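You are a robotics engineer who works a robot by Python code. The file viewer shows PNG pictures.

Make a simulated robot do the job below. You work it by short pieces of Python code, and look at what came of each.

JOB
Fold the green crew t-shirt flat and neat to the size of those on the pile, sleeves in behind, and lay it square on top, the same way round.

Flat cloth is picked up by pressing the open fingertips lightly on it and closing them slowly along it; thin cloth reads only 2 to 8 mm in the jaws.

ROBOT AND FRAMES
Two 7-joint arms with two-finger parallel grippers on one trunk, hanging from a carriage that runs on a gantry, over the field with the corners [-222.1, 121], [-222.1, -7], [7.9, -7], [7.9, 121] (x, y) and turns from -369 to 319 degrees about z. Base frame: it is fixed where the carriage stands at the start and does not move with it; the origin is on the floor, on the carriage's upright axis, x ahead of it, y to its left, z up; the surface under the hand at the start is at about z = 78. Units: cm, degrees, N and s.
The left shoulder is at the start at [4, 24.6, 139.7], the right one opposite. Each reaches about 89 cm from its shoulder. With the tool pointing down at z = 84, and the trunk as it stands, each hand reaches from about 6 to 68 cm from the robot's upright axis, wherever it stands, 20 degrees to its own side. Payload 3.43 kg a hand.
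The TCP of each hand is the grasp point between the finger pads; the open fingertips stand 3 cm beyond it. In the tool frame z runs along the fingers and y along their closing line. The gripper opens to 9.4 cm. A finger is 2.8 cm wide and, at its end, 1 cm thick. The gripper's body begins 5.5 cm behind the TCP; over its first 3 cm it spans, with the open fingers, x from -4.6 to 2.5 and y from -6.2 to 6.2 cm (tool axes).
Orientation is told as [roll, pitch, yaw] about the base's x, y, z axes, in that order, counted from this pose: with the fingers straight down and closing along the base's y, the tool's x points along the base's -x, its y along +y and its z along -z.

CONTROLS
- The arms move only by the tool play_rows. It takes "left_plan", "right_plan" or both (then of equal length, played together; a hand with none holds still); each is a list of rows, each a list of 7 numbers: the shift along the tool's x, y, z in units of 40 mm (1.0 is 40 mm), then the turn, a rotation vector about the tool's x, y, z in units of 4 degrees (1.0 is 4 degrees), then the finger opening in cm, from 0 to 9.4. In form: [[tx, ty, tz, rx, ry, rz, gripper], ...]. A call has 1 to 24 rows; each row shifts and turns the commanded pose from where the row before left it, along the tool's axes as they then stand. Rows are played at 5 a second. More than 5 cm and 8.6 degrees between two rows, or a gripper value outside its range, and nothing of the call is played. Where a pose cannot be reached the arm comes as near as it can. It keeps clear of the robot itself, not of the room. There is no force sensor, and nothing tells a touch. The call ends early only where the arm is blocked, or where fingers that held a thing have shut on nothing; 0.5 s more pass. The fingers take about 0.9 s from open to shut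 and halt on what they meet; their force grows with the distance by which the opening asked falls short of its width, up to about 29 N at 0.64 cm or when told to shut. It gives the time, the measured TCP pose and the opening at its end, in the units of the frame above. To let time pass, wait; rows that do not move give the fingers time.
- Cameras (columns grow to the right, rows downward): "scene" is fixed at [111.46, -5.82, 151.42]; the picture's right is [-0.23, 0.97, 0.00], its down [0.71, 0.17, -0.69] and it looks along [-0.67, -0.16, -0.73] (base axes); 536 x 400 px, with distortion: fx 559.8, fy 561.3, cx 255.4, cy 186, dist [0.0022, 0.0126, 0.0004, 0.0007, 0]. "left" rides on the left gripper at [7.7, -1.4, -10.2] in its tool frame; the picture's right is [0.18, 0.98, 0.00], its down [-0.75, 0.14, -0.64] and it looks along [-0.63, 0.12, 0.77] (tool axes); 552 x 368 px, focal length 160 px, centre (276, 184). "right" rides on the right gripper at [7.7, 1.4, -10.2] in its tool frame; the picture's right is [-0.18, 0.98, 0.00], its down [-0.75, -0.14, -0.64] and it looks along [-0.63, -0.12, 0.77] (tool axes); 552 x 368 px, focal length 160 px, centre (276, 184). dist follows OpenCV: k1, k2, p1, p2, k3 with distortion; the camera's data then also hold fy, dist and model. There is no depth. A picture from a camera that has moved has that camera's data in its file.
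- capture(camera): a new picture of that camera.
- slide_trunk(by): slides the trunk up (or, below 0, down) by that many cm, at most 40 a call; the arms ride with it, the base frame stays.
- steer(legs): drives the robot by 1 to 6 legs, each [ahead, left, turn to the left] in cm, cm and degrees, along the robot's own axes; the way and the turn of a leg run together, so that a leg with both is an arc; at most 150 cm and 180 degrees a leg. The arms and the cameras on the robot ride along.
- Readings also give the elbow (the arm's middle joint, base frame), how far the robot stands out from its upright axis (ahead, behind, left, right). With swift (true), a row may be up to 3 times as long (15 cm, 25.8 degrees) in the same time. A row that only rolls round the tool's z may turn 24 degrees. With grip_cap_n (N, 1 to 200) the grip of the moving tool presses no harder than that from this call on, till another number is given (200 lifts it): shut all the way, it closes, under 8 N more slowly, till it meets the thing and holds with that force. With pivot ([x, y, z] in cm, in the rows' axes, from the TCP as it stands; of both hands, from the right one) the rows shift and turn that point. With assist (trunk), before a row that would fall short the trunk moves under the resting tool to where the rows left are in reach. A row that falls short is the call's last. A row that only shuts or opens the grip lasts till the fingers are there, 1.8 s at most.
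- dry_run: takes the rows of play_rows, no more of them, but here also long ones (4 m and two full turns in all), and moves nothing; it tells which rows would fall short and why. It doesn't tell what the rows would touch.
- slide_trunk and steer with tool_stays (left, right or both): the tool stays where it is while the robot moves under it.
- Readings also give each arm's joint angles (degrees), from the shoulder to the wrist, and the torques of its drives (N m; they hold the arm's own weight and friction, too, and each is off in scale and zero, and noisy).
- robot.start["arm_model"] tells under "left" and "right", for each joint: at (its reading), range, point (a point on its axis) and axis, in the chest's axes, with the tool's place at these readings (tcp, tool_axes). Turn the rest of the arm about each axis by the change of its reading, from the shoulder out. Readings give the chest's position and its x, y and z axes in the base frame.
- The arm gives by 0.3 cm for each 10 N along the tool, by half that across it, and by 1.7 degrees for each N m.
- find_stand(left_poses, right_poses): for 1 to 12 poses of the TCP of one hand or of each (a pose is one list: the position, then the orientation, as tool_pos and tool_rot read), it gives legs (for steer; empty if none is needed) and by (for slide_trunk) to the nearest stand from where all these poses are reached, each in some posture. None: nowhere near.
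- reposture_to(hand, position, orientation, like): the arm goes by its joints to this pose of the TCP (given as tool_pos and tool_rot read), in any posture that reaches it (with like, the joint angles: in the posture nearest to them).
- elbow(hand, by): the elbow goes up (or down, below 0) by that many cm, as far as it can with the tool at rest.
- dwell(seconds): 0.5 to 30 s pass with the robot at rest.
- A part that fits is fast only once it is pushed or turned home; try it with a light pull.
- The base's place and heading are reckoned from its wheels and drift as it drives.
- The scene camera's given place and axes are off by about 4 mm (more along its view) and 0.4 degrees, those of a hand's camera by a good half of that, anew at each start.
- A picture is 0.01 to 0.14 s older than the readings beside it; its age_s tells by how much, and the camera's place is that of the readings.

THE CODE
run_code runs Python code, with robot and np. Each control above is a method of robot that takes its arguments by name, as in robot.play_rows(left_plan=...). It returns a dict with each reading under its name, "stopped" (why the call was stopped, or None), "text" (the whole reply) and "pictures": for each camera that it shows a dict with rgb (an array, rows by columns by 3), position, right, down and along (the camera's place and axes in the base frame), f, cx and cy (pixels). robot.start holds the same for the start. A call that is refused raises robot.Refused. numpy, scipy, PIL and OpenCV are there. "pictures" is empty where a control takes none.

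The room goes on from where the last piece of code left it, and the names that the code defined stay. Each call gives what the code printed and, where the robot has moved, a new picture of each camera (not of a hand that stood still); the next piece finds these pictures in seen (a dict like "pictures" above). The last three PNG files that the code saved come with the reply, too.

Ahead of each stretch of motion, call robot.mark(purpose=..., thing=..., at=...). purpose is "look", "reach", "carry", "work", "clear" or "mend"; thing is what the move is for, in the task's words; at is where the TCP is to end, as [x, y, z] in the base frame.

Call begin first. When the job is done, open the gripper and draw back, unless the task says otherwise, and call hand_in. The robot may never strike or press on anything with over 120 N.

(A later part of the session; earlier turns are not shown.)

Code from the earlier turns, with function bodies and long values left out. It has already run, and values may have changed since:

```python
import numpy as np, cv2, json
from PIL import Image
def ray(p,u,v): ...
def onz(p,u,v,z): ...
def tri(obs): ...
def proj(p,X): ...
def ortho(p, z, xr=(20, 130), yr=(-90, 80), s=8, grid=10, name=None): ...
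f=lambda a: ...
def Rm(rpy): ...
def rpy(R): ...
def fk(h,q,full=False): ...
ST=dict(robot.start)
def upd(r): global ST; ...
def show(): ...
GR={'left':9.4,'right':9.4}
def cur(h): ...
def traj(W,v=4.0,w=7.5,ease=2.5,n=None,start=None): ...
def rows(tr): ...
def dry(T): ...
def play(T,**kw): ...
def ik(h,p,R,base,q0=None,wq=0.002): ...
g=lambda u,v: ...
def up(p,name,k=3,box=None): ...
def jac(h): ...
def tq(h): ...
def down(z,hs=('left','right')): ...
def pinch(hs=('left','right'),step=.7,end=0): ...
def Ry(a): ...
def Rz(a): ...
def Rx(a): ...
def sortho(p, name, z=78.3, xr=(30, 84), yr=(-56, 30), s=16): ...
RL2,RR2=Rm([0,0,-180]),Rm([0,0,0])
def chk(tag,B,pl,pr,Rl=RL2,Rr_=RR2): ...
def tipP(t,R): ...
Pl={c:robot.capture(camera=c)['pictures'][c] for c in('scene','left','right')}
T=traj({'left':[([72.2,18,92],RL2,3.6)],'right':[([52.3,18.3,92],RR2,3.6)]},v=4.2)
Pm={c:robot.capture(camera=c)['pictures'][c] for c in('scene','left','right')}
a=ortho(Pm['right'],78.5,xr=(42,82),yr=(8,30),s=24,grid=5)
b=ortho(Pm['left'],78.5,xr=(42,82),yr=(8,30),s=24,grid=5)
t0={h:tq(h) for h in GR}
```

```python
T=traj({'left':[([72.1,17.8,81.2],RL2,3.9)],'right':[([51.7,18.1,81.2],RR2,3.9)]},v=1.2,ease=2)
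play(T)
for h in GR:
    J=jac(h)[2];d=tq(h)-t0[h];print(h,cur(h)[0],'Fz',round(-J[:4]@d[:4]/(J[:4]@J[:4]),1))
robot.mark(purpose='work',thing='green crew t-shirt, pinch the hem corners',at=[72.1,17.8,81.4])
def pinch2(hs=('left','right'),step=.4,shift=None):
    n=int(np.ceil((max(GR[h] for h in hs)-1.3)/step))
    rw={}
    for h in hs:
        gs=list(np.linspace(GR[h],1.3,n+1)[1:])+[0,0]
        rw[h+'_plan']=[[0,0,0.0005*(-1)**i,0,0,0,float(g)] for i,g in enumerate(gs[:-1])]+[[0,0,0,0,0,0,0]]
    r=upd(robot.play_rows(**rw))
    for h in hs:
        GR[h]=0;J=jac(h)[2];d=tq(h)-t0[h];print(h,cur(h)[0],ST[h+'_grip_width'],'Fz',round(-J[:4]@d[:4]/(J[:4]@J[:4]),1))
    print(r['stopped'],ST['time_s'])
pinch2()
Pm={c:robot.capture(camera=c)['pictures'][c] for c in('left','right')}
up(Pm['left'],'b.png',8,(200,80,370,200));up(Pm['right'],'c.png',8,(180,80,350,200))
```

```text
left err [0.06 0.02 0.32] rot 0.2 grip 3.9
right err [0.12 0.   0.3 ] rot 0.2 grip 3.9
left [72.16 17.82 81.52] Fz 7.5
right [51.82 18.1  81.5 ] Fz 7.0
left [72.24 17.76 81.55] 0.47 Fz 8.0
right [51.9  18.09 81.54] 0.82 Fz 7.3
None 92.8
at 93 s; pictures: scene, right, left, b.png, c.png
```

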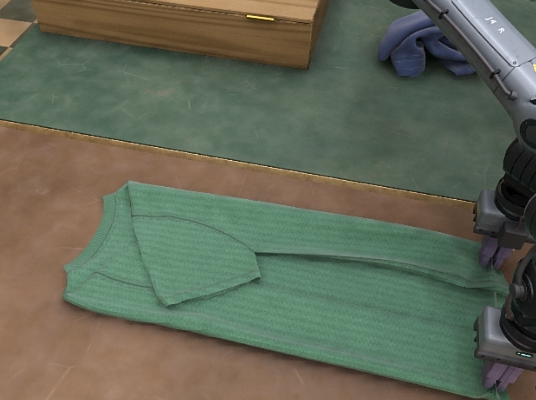

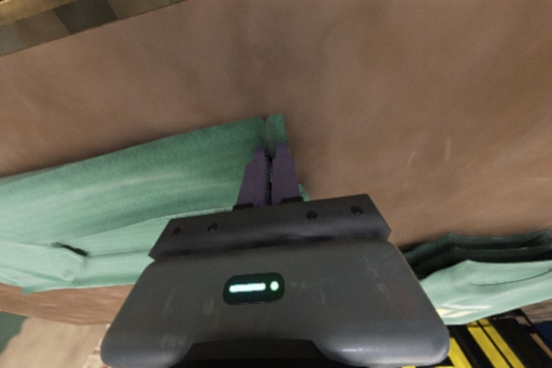

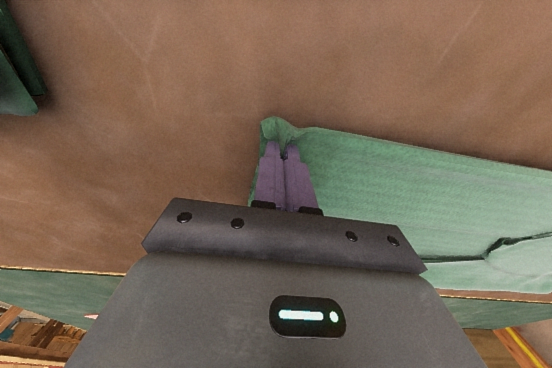

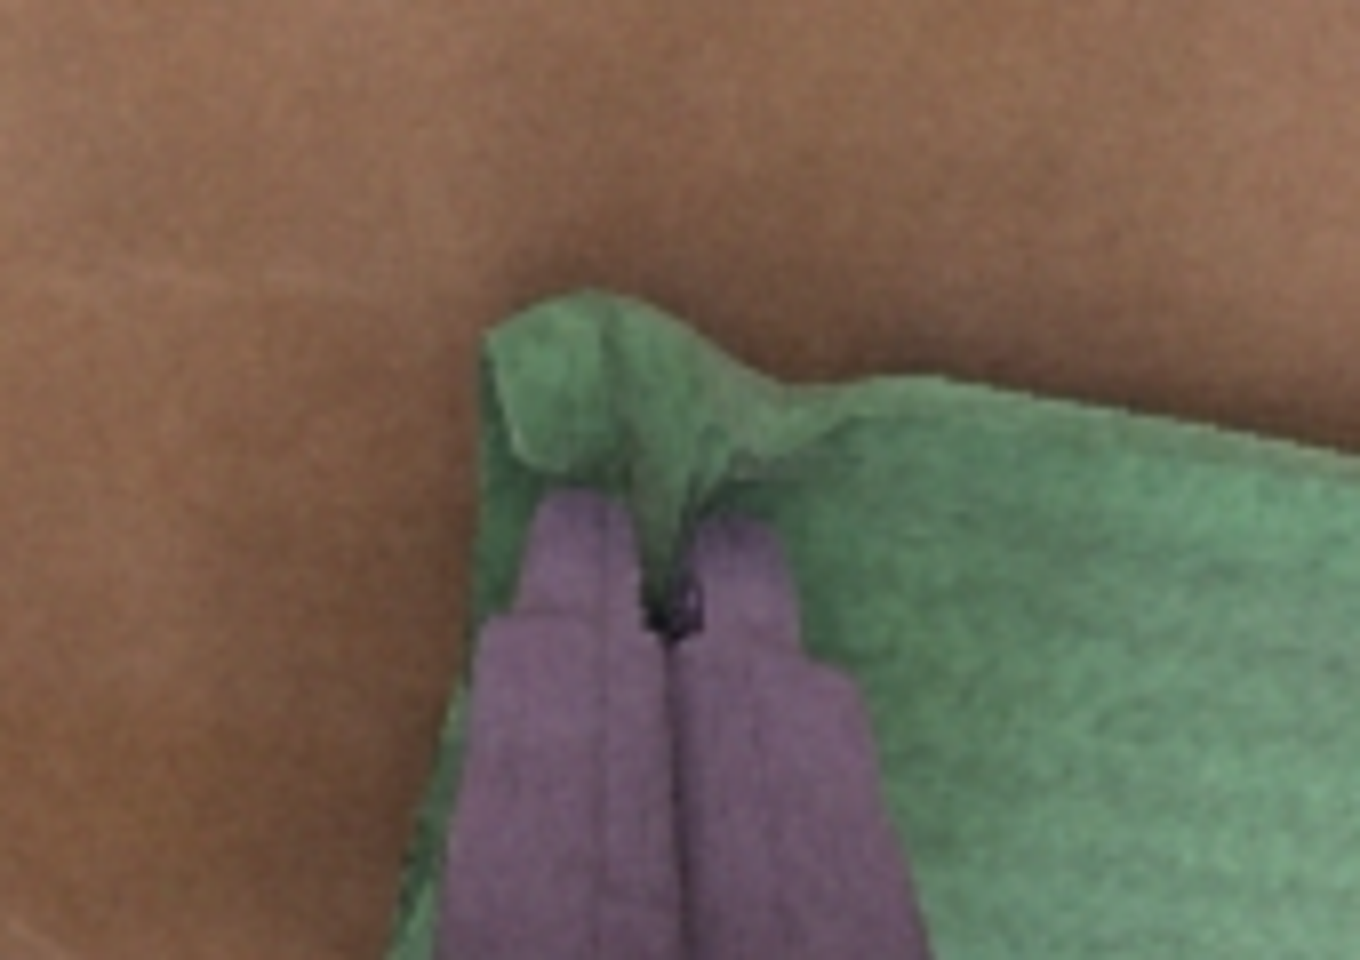

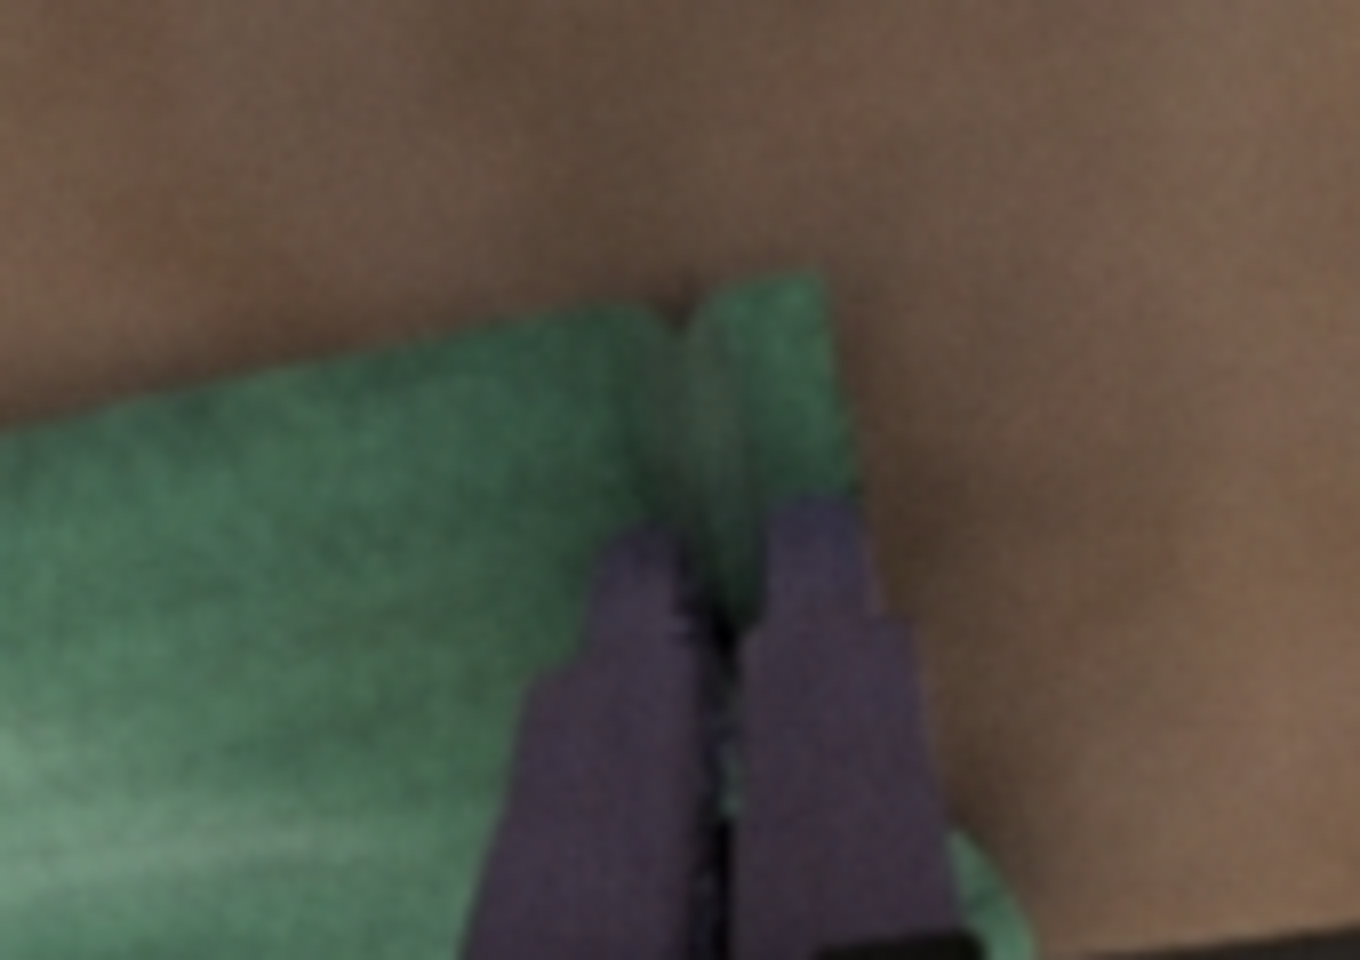

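```python
robot.mark(purpose='mend',thing='green crew t-shirt, far hem corner',at=[72.2,19,82.6])
r=upd(robot.play_rows(left_plan=[[0,0,0.0005*(-1)**i,0,0,0,g_] for i,g_ in enumerate([1.3,2,2.7,3.4,4.0,4.0])]));GR['left']=4.0
RLt=Rx(-6)@RL2
T=traj({'left':[([72.2,17.9,82.6],RL2,4.2),([72.2,19.3,83],RLt,4.6)]},v=1.2,ease=1)
play(T)
Pm={c:robot.capture(camera=c)['pictures'][c] for c in('left',)}
up(Pm['left'],'b.png',8,(200,80,370,200));ortho(Pm['left'],78.5,xr=(58,82),yr=(8,30),s=36,grid=5,name='a.png')
print(RLt[:,2]);show()
```

```text
left err [-0.24  0.13 -0.41] rot 0.1 grip 4.6
[ 0.         -0.10452846 -0.9945219 ]
time_s 97.5
stopped None
left_tool_pos [71.96, 19.43, 82.59]
left_tool_rot [6.0, 0.1, 179.9]
left_grip_width 4.6
left_joint angles [89.5, 27.3, -123.0, 67.1, -52.9, 13.7, -18.6]
left_elbow [56.2, 42.3, 122.8]
right_tool_pos [51.87, 18.08, 81.54]
right_tool_rot [0.2, -0.1, 0.0]
right_grip_width 0.82
right_joint angles [75.6, -16.7, -104.2, 58.5, -74.2, -6.5, 139.1]
right_elbow [32.9, -1.7, 116.2]
robot x, y, heading [7.48, 24.43, -27.1]
chest position [7.66, 24.54, 124.78]
at 98 s; pictures: scene, left, b.png, a.png
```

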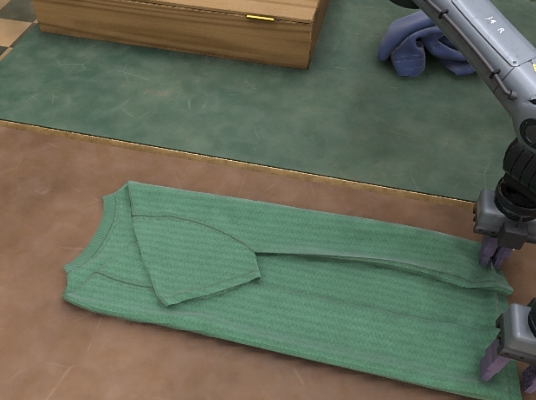

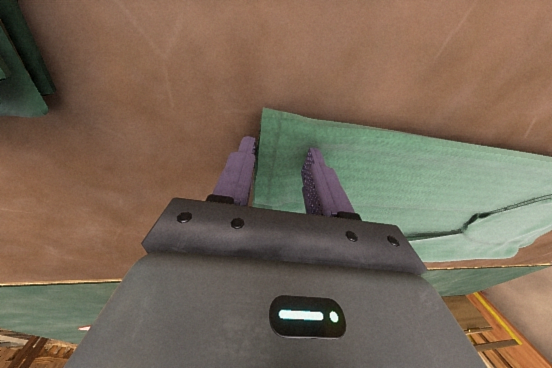

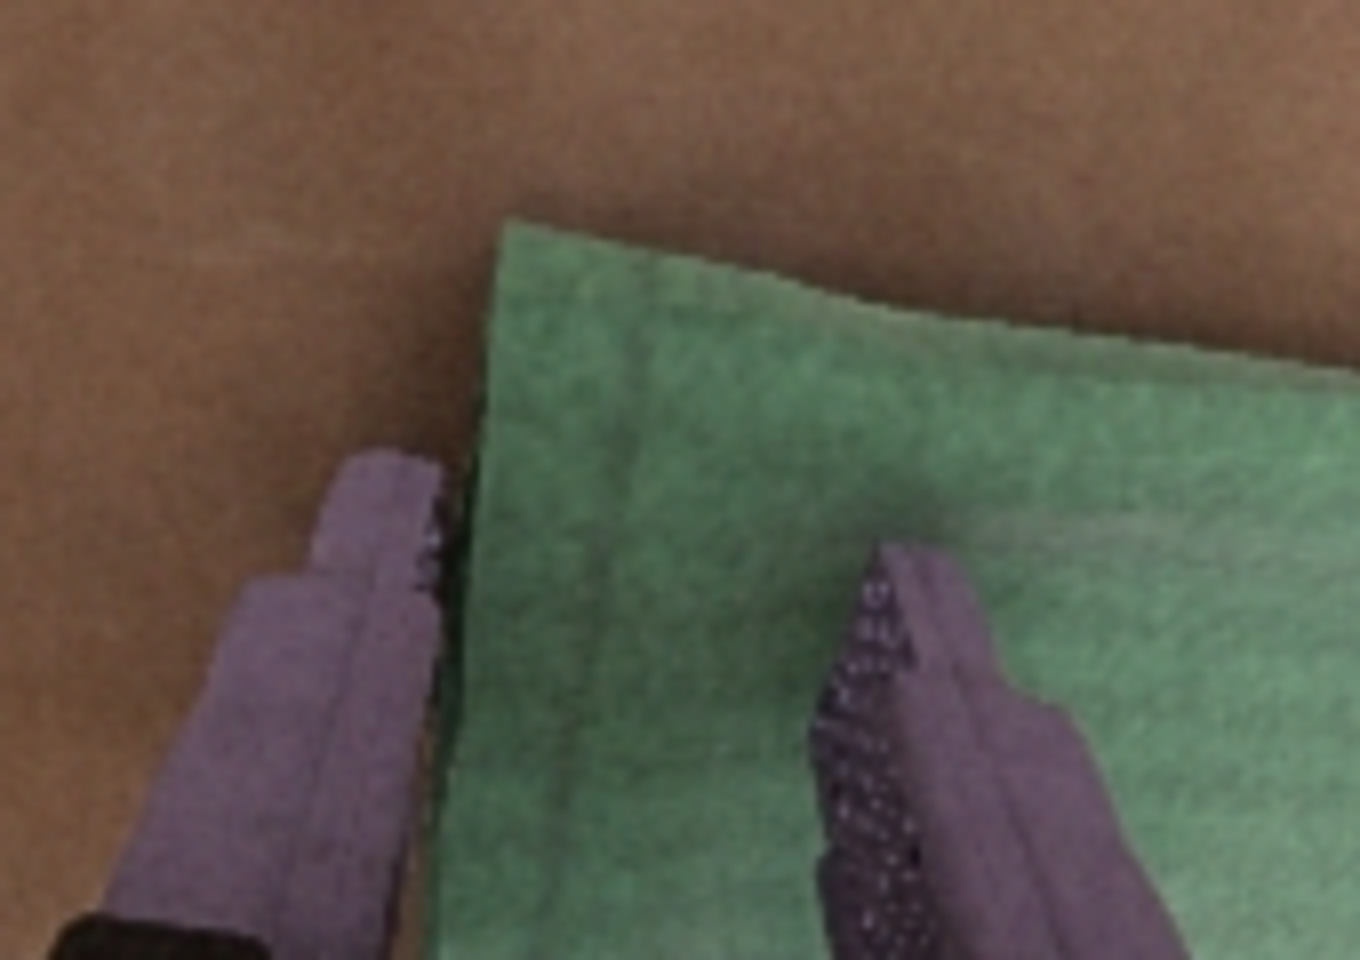

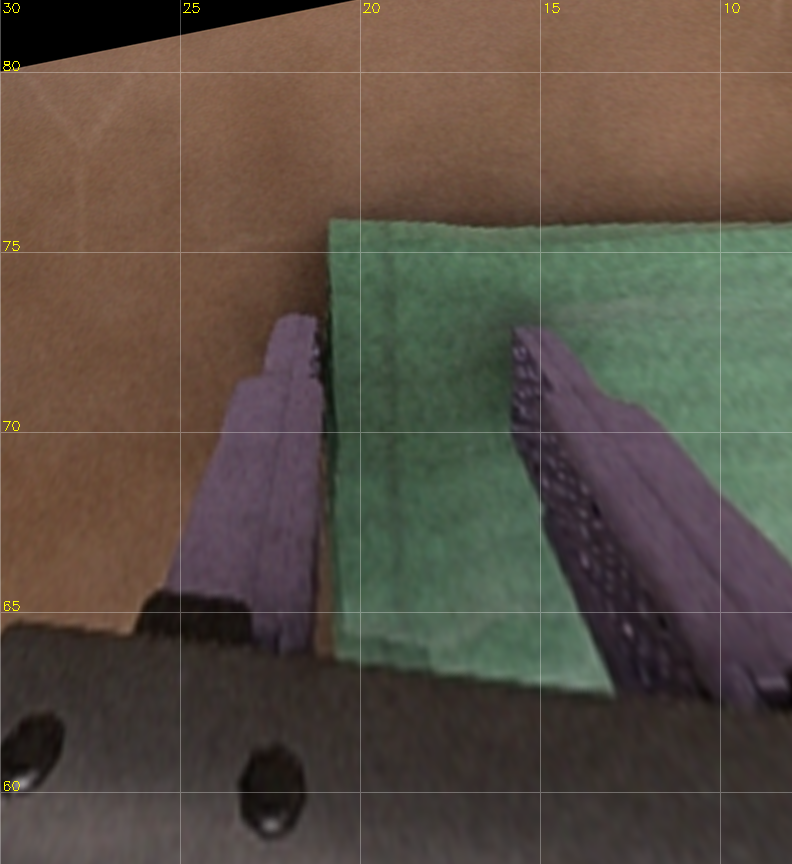

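```python
robot.mark(purpose='mend',thing='green crew t-shirt, far hem corner',at=[72.3,18.2,81.3])
t0['left']=tq('left')
T=traj({'left':[([72.3,19.6,81.05],RLt,4.6)]},n=2,ease=0);play(T)
J=jac('left')[2];d=tq('left')-t0['left'];print(cur('left')[0],'Fz',round(-J[:4]@d[:4]/(J[:4]@J[:4]),1))
def scoop(h,g0,gend,dirw,frac=.8,step=.35,dtilt=None):
    n=int(np.ceil((g0-gend)/step));R=cur(h)[1];rw=[]
    for g_ in np.linspace(g0,gend,n+1)[1:]:
        s_=R.T@(np.array(dirw,float)*frac*(g0-gend)/n/2)/4
        rw.append([*map(float,s_),0,0,0,float(g_)])
    return rw+[[0,0,.0005,0,0,0,0],[0,0,0,0,0,0,0]]
r=upd(robot.play_rows(left_plan=scoop('left',4.6,1.3,[0,-1,0])));GR['left']=0
d=tq('left')-t0['left'];print(cur('left')[0],ST['left_grip_width'],'Fz',round(-J[:4]@d[:4]/(J[:4]@J[:4]),1))
up(robot.capture(camera='left')['pictures']['left'],'b.png',8,(200,80,370,200))
```

```text
left err [-0.09 -0.02  0.28] rot 0.3 grip 4.62
[72.21 19.58 81.33] Fz 4.5
[72.42 18.17 81.39] 0.65 Fz 6.5
at 106 s; pictures: scene, left, b.png
```

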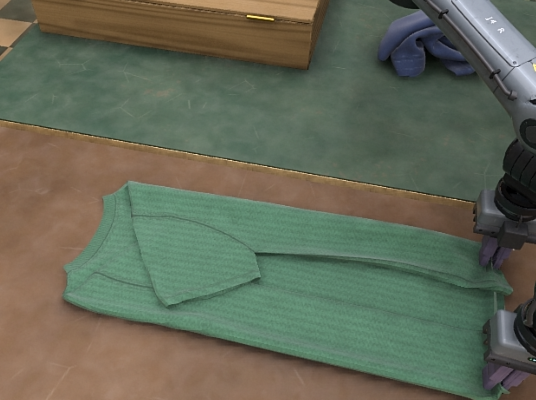

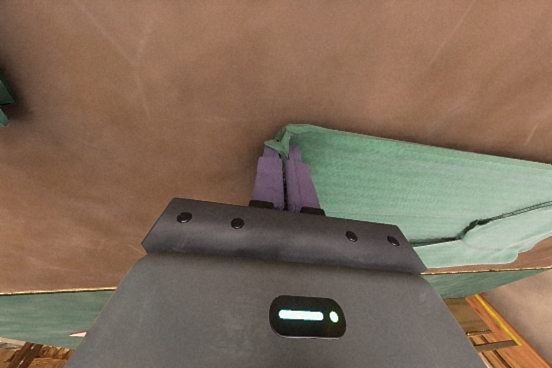

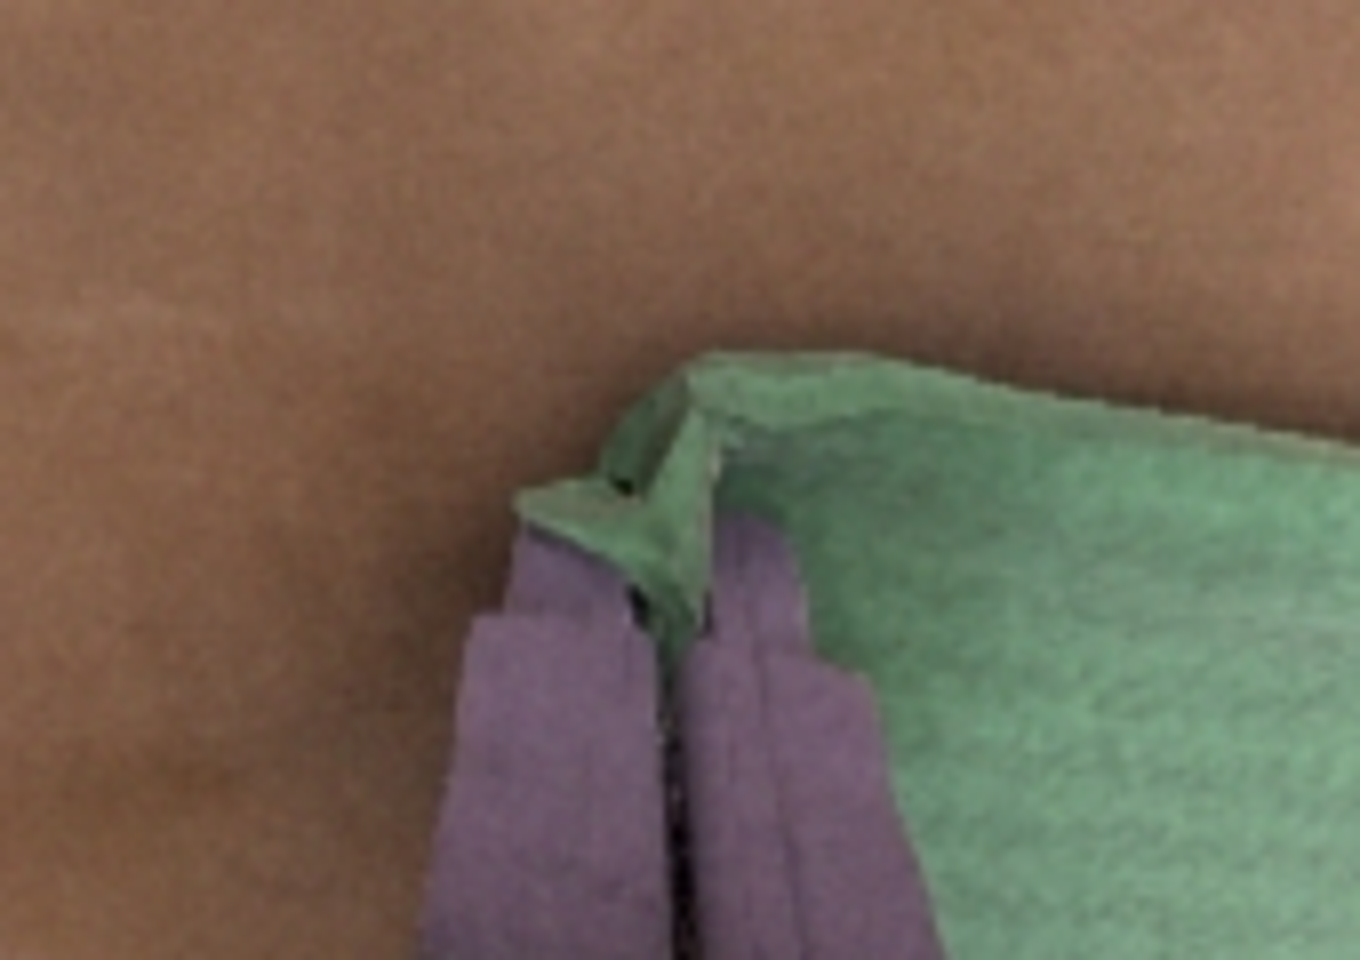

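```python
robot.mark(purpose='work',thing='green crew t-shirt, fold the hem up to the shoulders',at=[72.4,26.5,106.8])
Rl=Rx(20)@RL2;Rr_=Rx(20)@RR2
T=traj({'left':[([72.5,19.3,90],Rx(2)@RL2,None),(tipP([72.5,27.3,104],Rl),Rl,None)],'right':[([51.8,19.4,90],Rx(5)@RR2,None),(tipP([51.8,27.5,104],Rr_),Rr_,None)]},v=2.8,ease=3)
r=dry(T)
if 'short' not in r['text']: play(T)
show()
Pn={c:robot.capture(camera=c)['pictures'][c] for c in('scene','left','right')}
sortho(Pn['scene'],'a.png')
```

```text
13 rows; dry: every row is in reach
left err [ 0.    0.09 -0.32] rot 0.4 grip 0.6
right err [-0.17  0.14 -0.39] rot 0.3 grip 0.8
time_s 109.5
stopped None
left_tool_pos [72.5, 26.36, 106.5]
left_tool_rot [-20.3, -0.3, 180.0]
left_grip_width 0.6
left_joint angles [120.3, 14.2, -143.8, 69.9, -81.0, 36.7, -24.8]
left_elbow [52.0, 36.9, 139.3]
right_tool_pos [51.63, 26.61, 106.43]
right_tool_rot [19.8, 0.2, -0.1]
right_grip_width 0.8
right_joint angles [100.5, -11.9, -89.4, 76.2, -72.6, 19.4, 156.1]
right_elbow [33.1, -4.7, 130.6]
robot x, y, heading [7.48, 24.43, -27.1]
chest position [7.6, 24.54, 124.65]
at 110 s; pictures: scene, right, left, a.png
```

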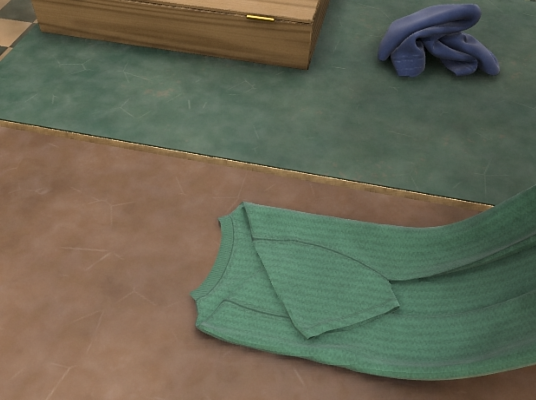

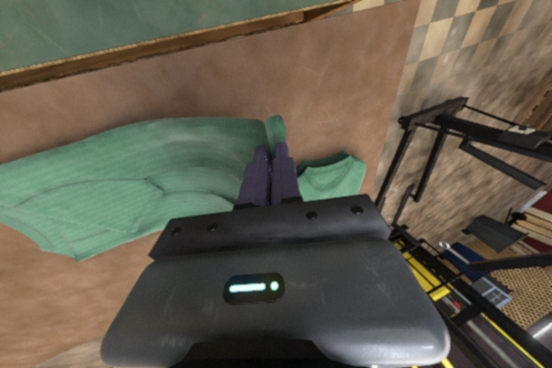

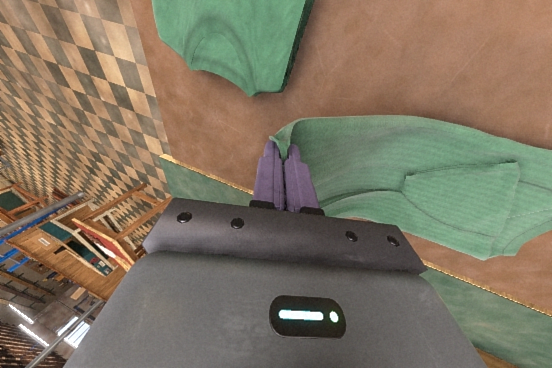

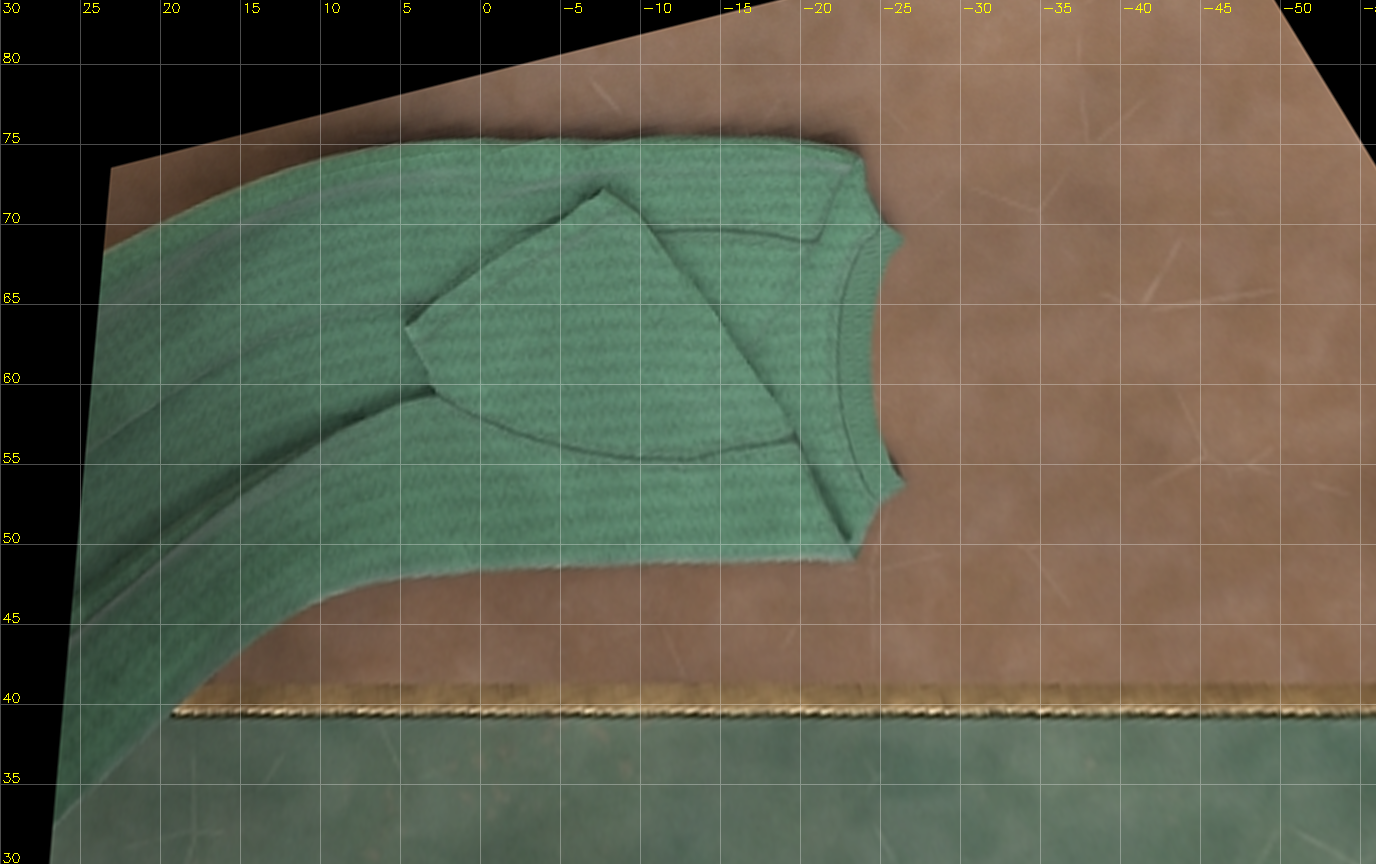

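```python
def leg(dx,dy,turn=0):
    hd=ST['robot x, y, heading'][2];a=np.radians(hd+turn/2);k=1 if abs(turn)<1e-6 else np.radians(turn/2)/np.sin(np.radians(turn/2))
    return [float(k*(dx*np.cos(a)+dy*np.sin(a))),float(k*(-dx*np.sin(a)+dy*np.cos(a))),float(turn)]
robot.mark(purpose='work',thing='green crew t-shirt, fold the hem up to the shoulders',at=[72.3,-18.3,83])
r=upd(robot.steer(legs=[leg(0,-25)]));show()
Po={c:robot.capture(camera=c)['pictures'][c] for c in('scene','left','right')}
up(Po['scene'],'a.png',3)
T=traj({'left':[([72.3,-9.5,96.5],Rx(8)@RL2,None),([72.2,-15.5,88],RL2,None)],'right':[([51.7,-9.3,96.5],Rx(8)@RR2,None),([51.7,-15.3,88],RR2,None)]},v=2.8,ease=3)
r=dry(T)
```

```text
time_s 111.7
stopped None
left_tool_pos [72.43, 1.21, 106.5]
left_tool_rot [-20.3, -0.3, 179.9]
left_grip_width 0.6
left_joint angles [120.3, 14.2, -143.8, 69.9, -81.0, 36.7, -24.8]
left_elbow [52.0, 11.8, 139.3]
right_tool_pos [51.58, 1.46, 106.41]
right_tool_rot [19.8, 0.2, -0.2]
right_grip_width 0.8
right_joint angles [100.5, -11.9, -89.5, 76.1, -72.6, 19.4, 156.1]
right_elbow [33.0, -29.8, 130.6]
robot x, y, heading [7.68, -0.7, -26.9]
chest position [7.5, -0.51, 124.65]
12 rows; dry: every row is in reach
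at 113 s; pictures: scene, right, left, a.png
```

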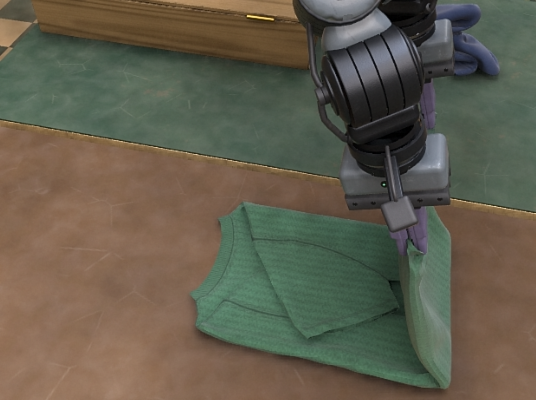

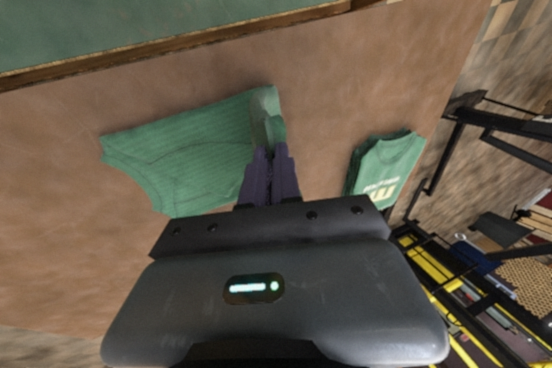

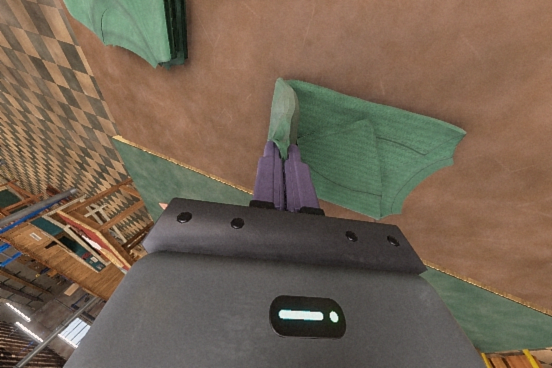

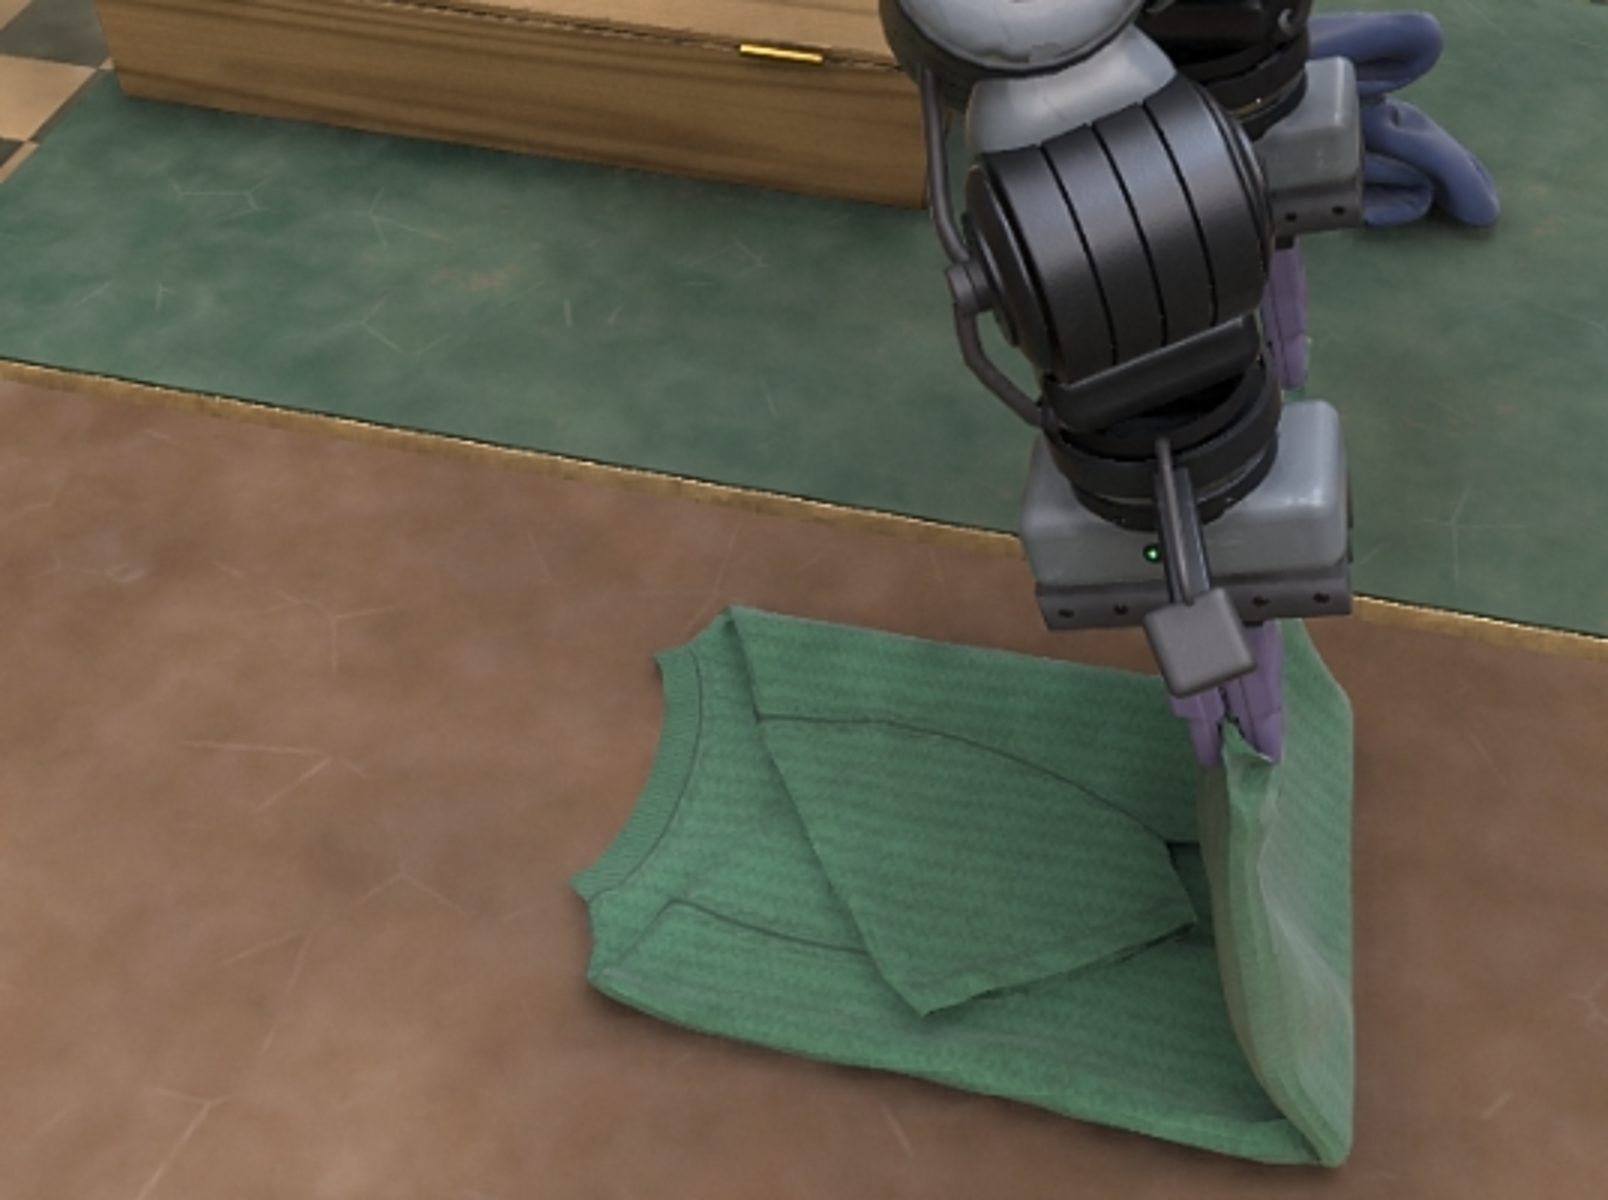

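```python
T=traj({'left':[([72.6,-9.5,96.5],Rx(8)@RL2,None),([72.7,-16.3,86.5],RL2,None)],'right':[([52.2,-9.3,96.5],Rx(8)@RR2,None),([52.4,-16.1,86.5],RR2,None)]},v=2.8,ease=3)
play(T)
Po={c:robot.capture(camera=c)['pictures'][c] for c in('scene','left','right')}
sortho(Po['scene'],'a.png',xr=(38,84),yr=(-36,24),s=22)
a=ortho(Po['right'],78.8,xr=(42,82),yr=(-32,16),s=16,grid=5)
b=ortho(Po['left'],78.8,xr=(42,82),yr=(-32,16),s=16,grid=5)
Image.fromarray(np.hstack([b,a])).save('b.png')
```

```text
left err [-0.01 -0.01 -0.03] rot 0.2 grip 0.6
right err [0.02 0.02 0.  ] rot 0.2 grip 0.78
at 116 s; pictures: scene, right, left, a.png, b.png
```

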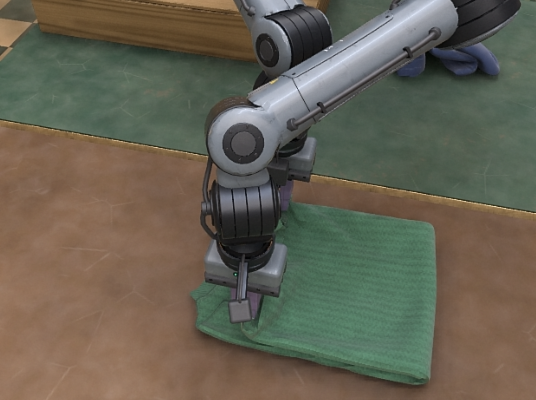

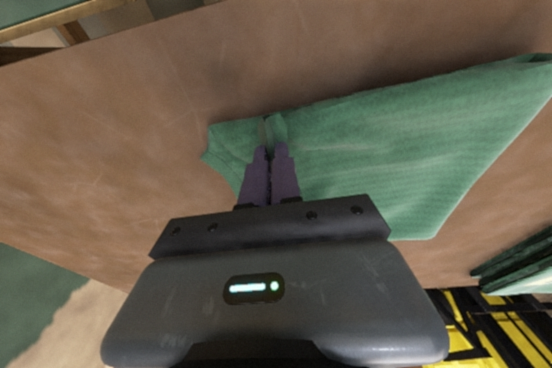

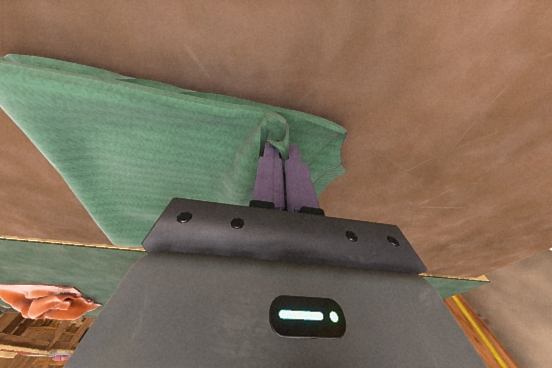

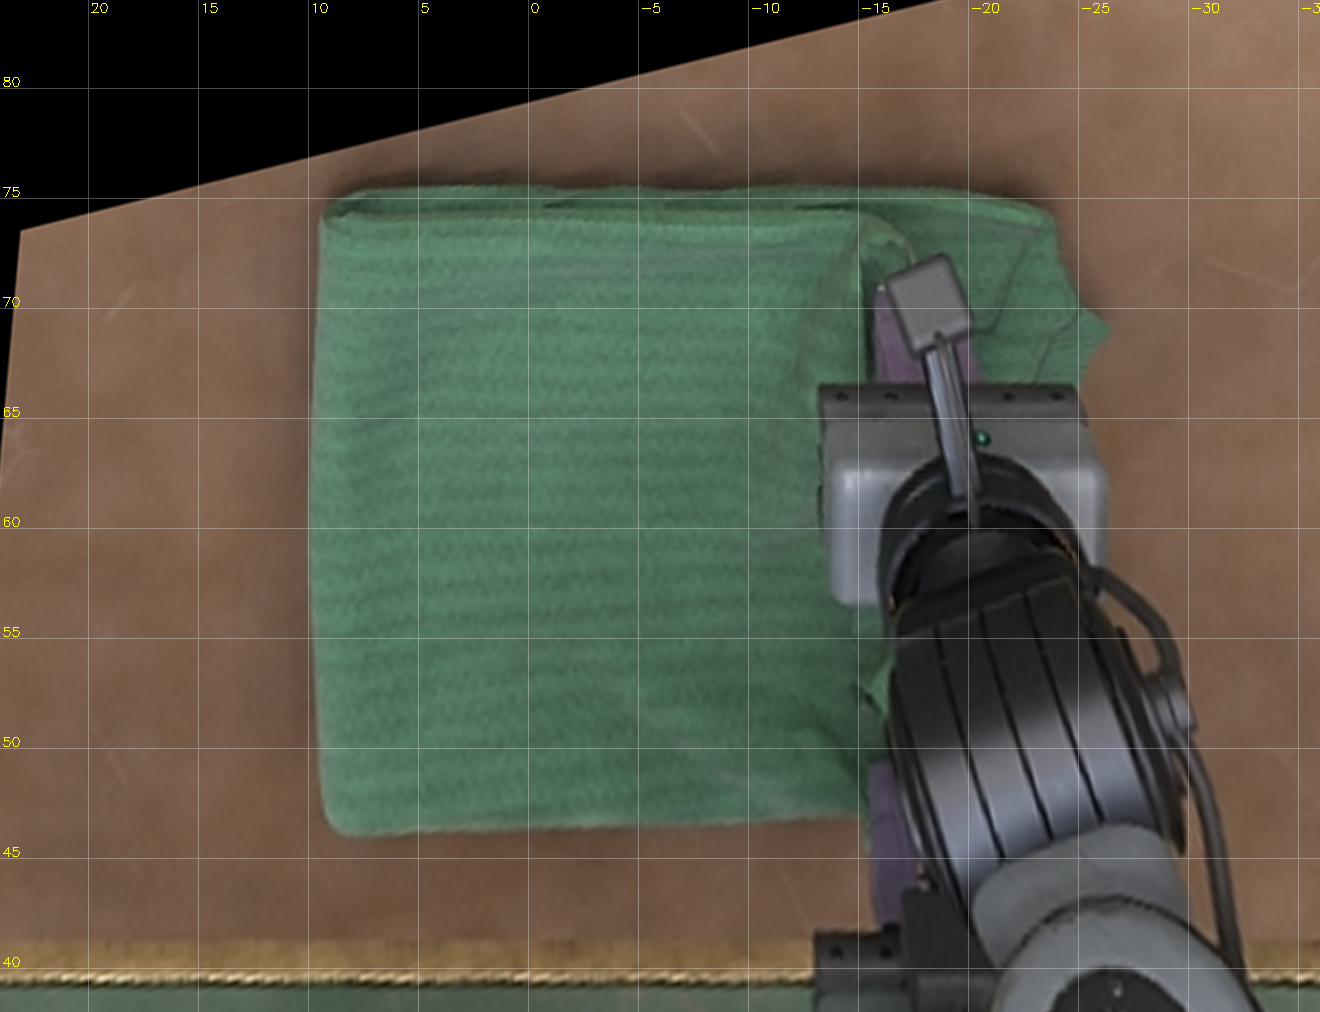

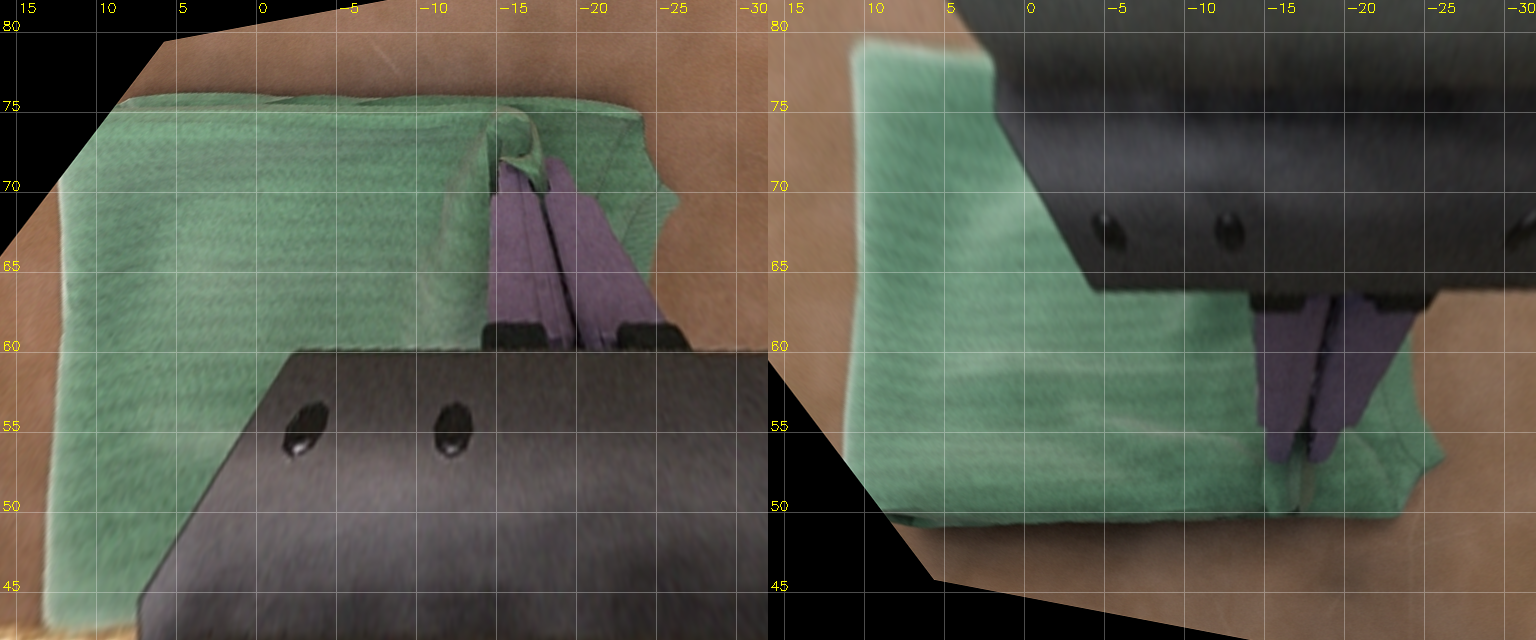

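```python
r=upd(robot.steer(legs=[leg(0,-6.0,-6)],tool_stays='both'));print(r['stopped']);show()
T=traj({'left':[([72.8,-18.8,83.0],Rx(6)@RL2,None)],'right':[([52.4,-18.8,83.0],Rx(6)@RR2,None)]},v=1.6,ease=2)
T1=traj({'left':[([72.8,-19.6,82.7],RL2,4.0)],'right':[([52.4,-19.6,82.7],RR2,4.0)]},n=3,ease=0,start={h:T[h][-1] for h in T})
T2=traj({'left':[([72.8,-22,82.45],RL2,4.0),([72.8,-26,82.4],Rx(-4)@RL2,4.0),([73,-25.5,86],Rx(-2)@RL2,5)],'right':[([52.4,-22,82.45],RR2,4.0),([52.4,-26,82.4],Rx(-4)@RR2,4.0),([51.8,-25.5,86],Rx(-2)@RR2,5)]},v=1.4,ease=1,start={h:T1[h][-1] for h in T})
TT={h:T[h]+T1[h][1:]+[T1[h][-1]]+T2[h][1:] for h in T}
r=dry(TT)
```

```text
None
time_s 121.6
stopped None
left_tool_pos [72.72, -16.15, 86.5]
left_tool_rot [0.2, -0.3, -180.0]
left_grip_width 0.6
left_joint angles [92.6, 27.0, -120.9, 64.6, -63.5, 14.8, -16.7]
left_elbow [57.7, 5.9, 124.4]
right_tool_pos [52.37, -15.99, 86.48]
right_tool_rot [0.3, 0.0, -0.1]
right_grip_width 0.78
right_joint angles [87.5, -21.1, -111.7, 60.7, -70.3, 8.1, 140.9]
right_elbow [31.2, -33.3, 122.1]
robot x, y, heading [7.92, -6.58, -32.7]
chest position [7.53, -6.41, 124.61]
18 rows; dry: every row is in reach
at 122 s; pictures: scene
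```

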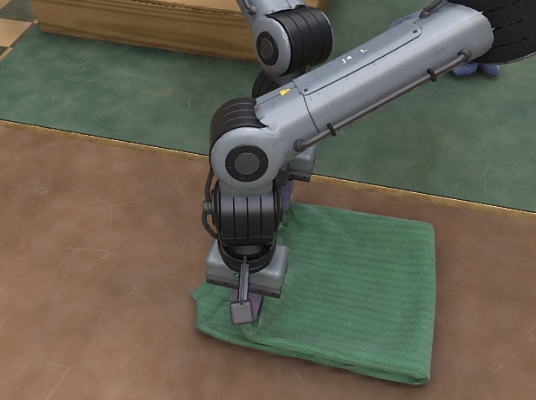

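```python
robot.mark(purpose='work',thing='green crew t-shirt, set the hem down and stroke it flat',at=[72.8,-26,82.4])
play(TT)
Pp={c:robot.capture(camera=c)['pictures'][c] for c in('scene','left','right')}
a=ortho(Pp['right'],79,xr=(42,82),yr=(-34,-6),s=24,grid=5)
b=ortho(Pp['left'],79,xr=(42,82),yr=(-34,-6),s=24,grid=5)
Image.fromarray(np.hstack([b,a])).save('a.png')
up(Pp['left'],'b.png',6,(130,50,380,220));up(Pp['right'],'c.png',6,(190,50,440,220))
```

```text
left err [-0.02 -0.1   0.03] rot 0.2 grip 4.95
right err [ 0.04 -0.07  0.05] rot 0.3 grip 5.0
at 126 s; pictures: scene, right, left, a.png, b.png, c.png
```

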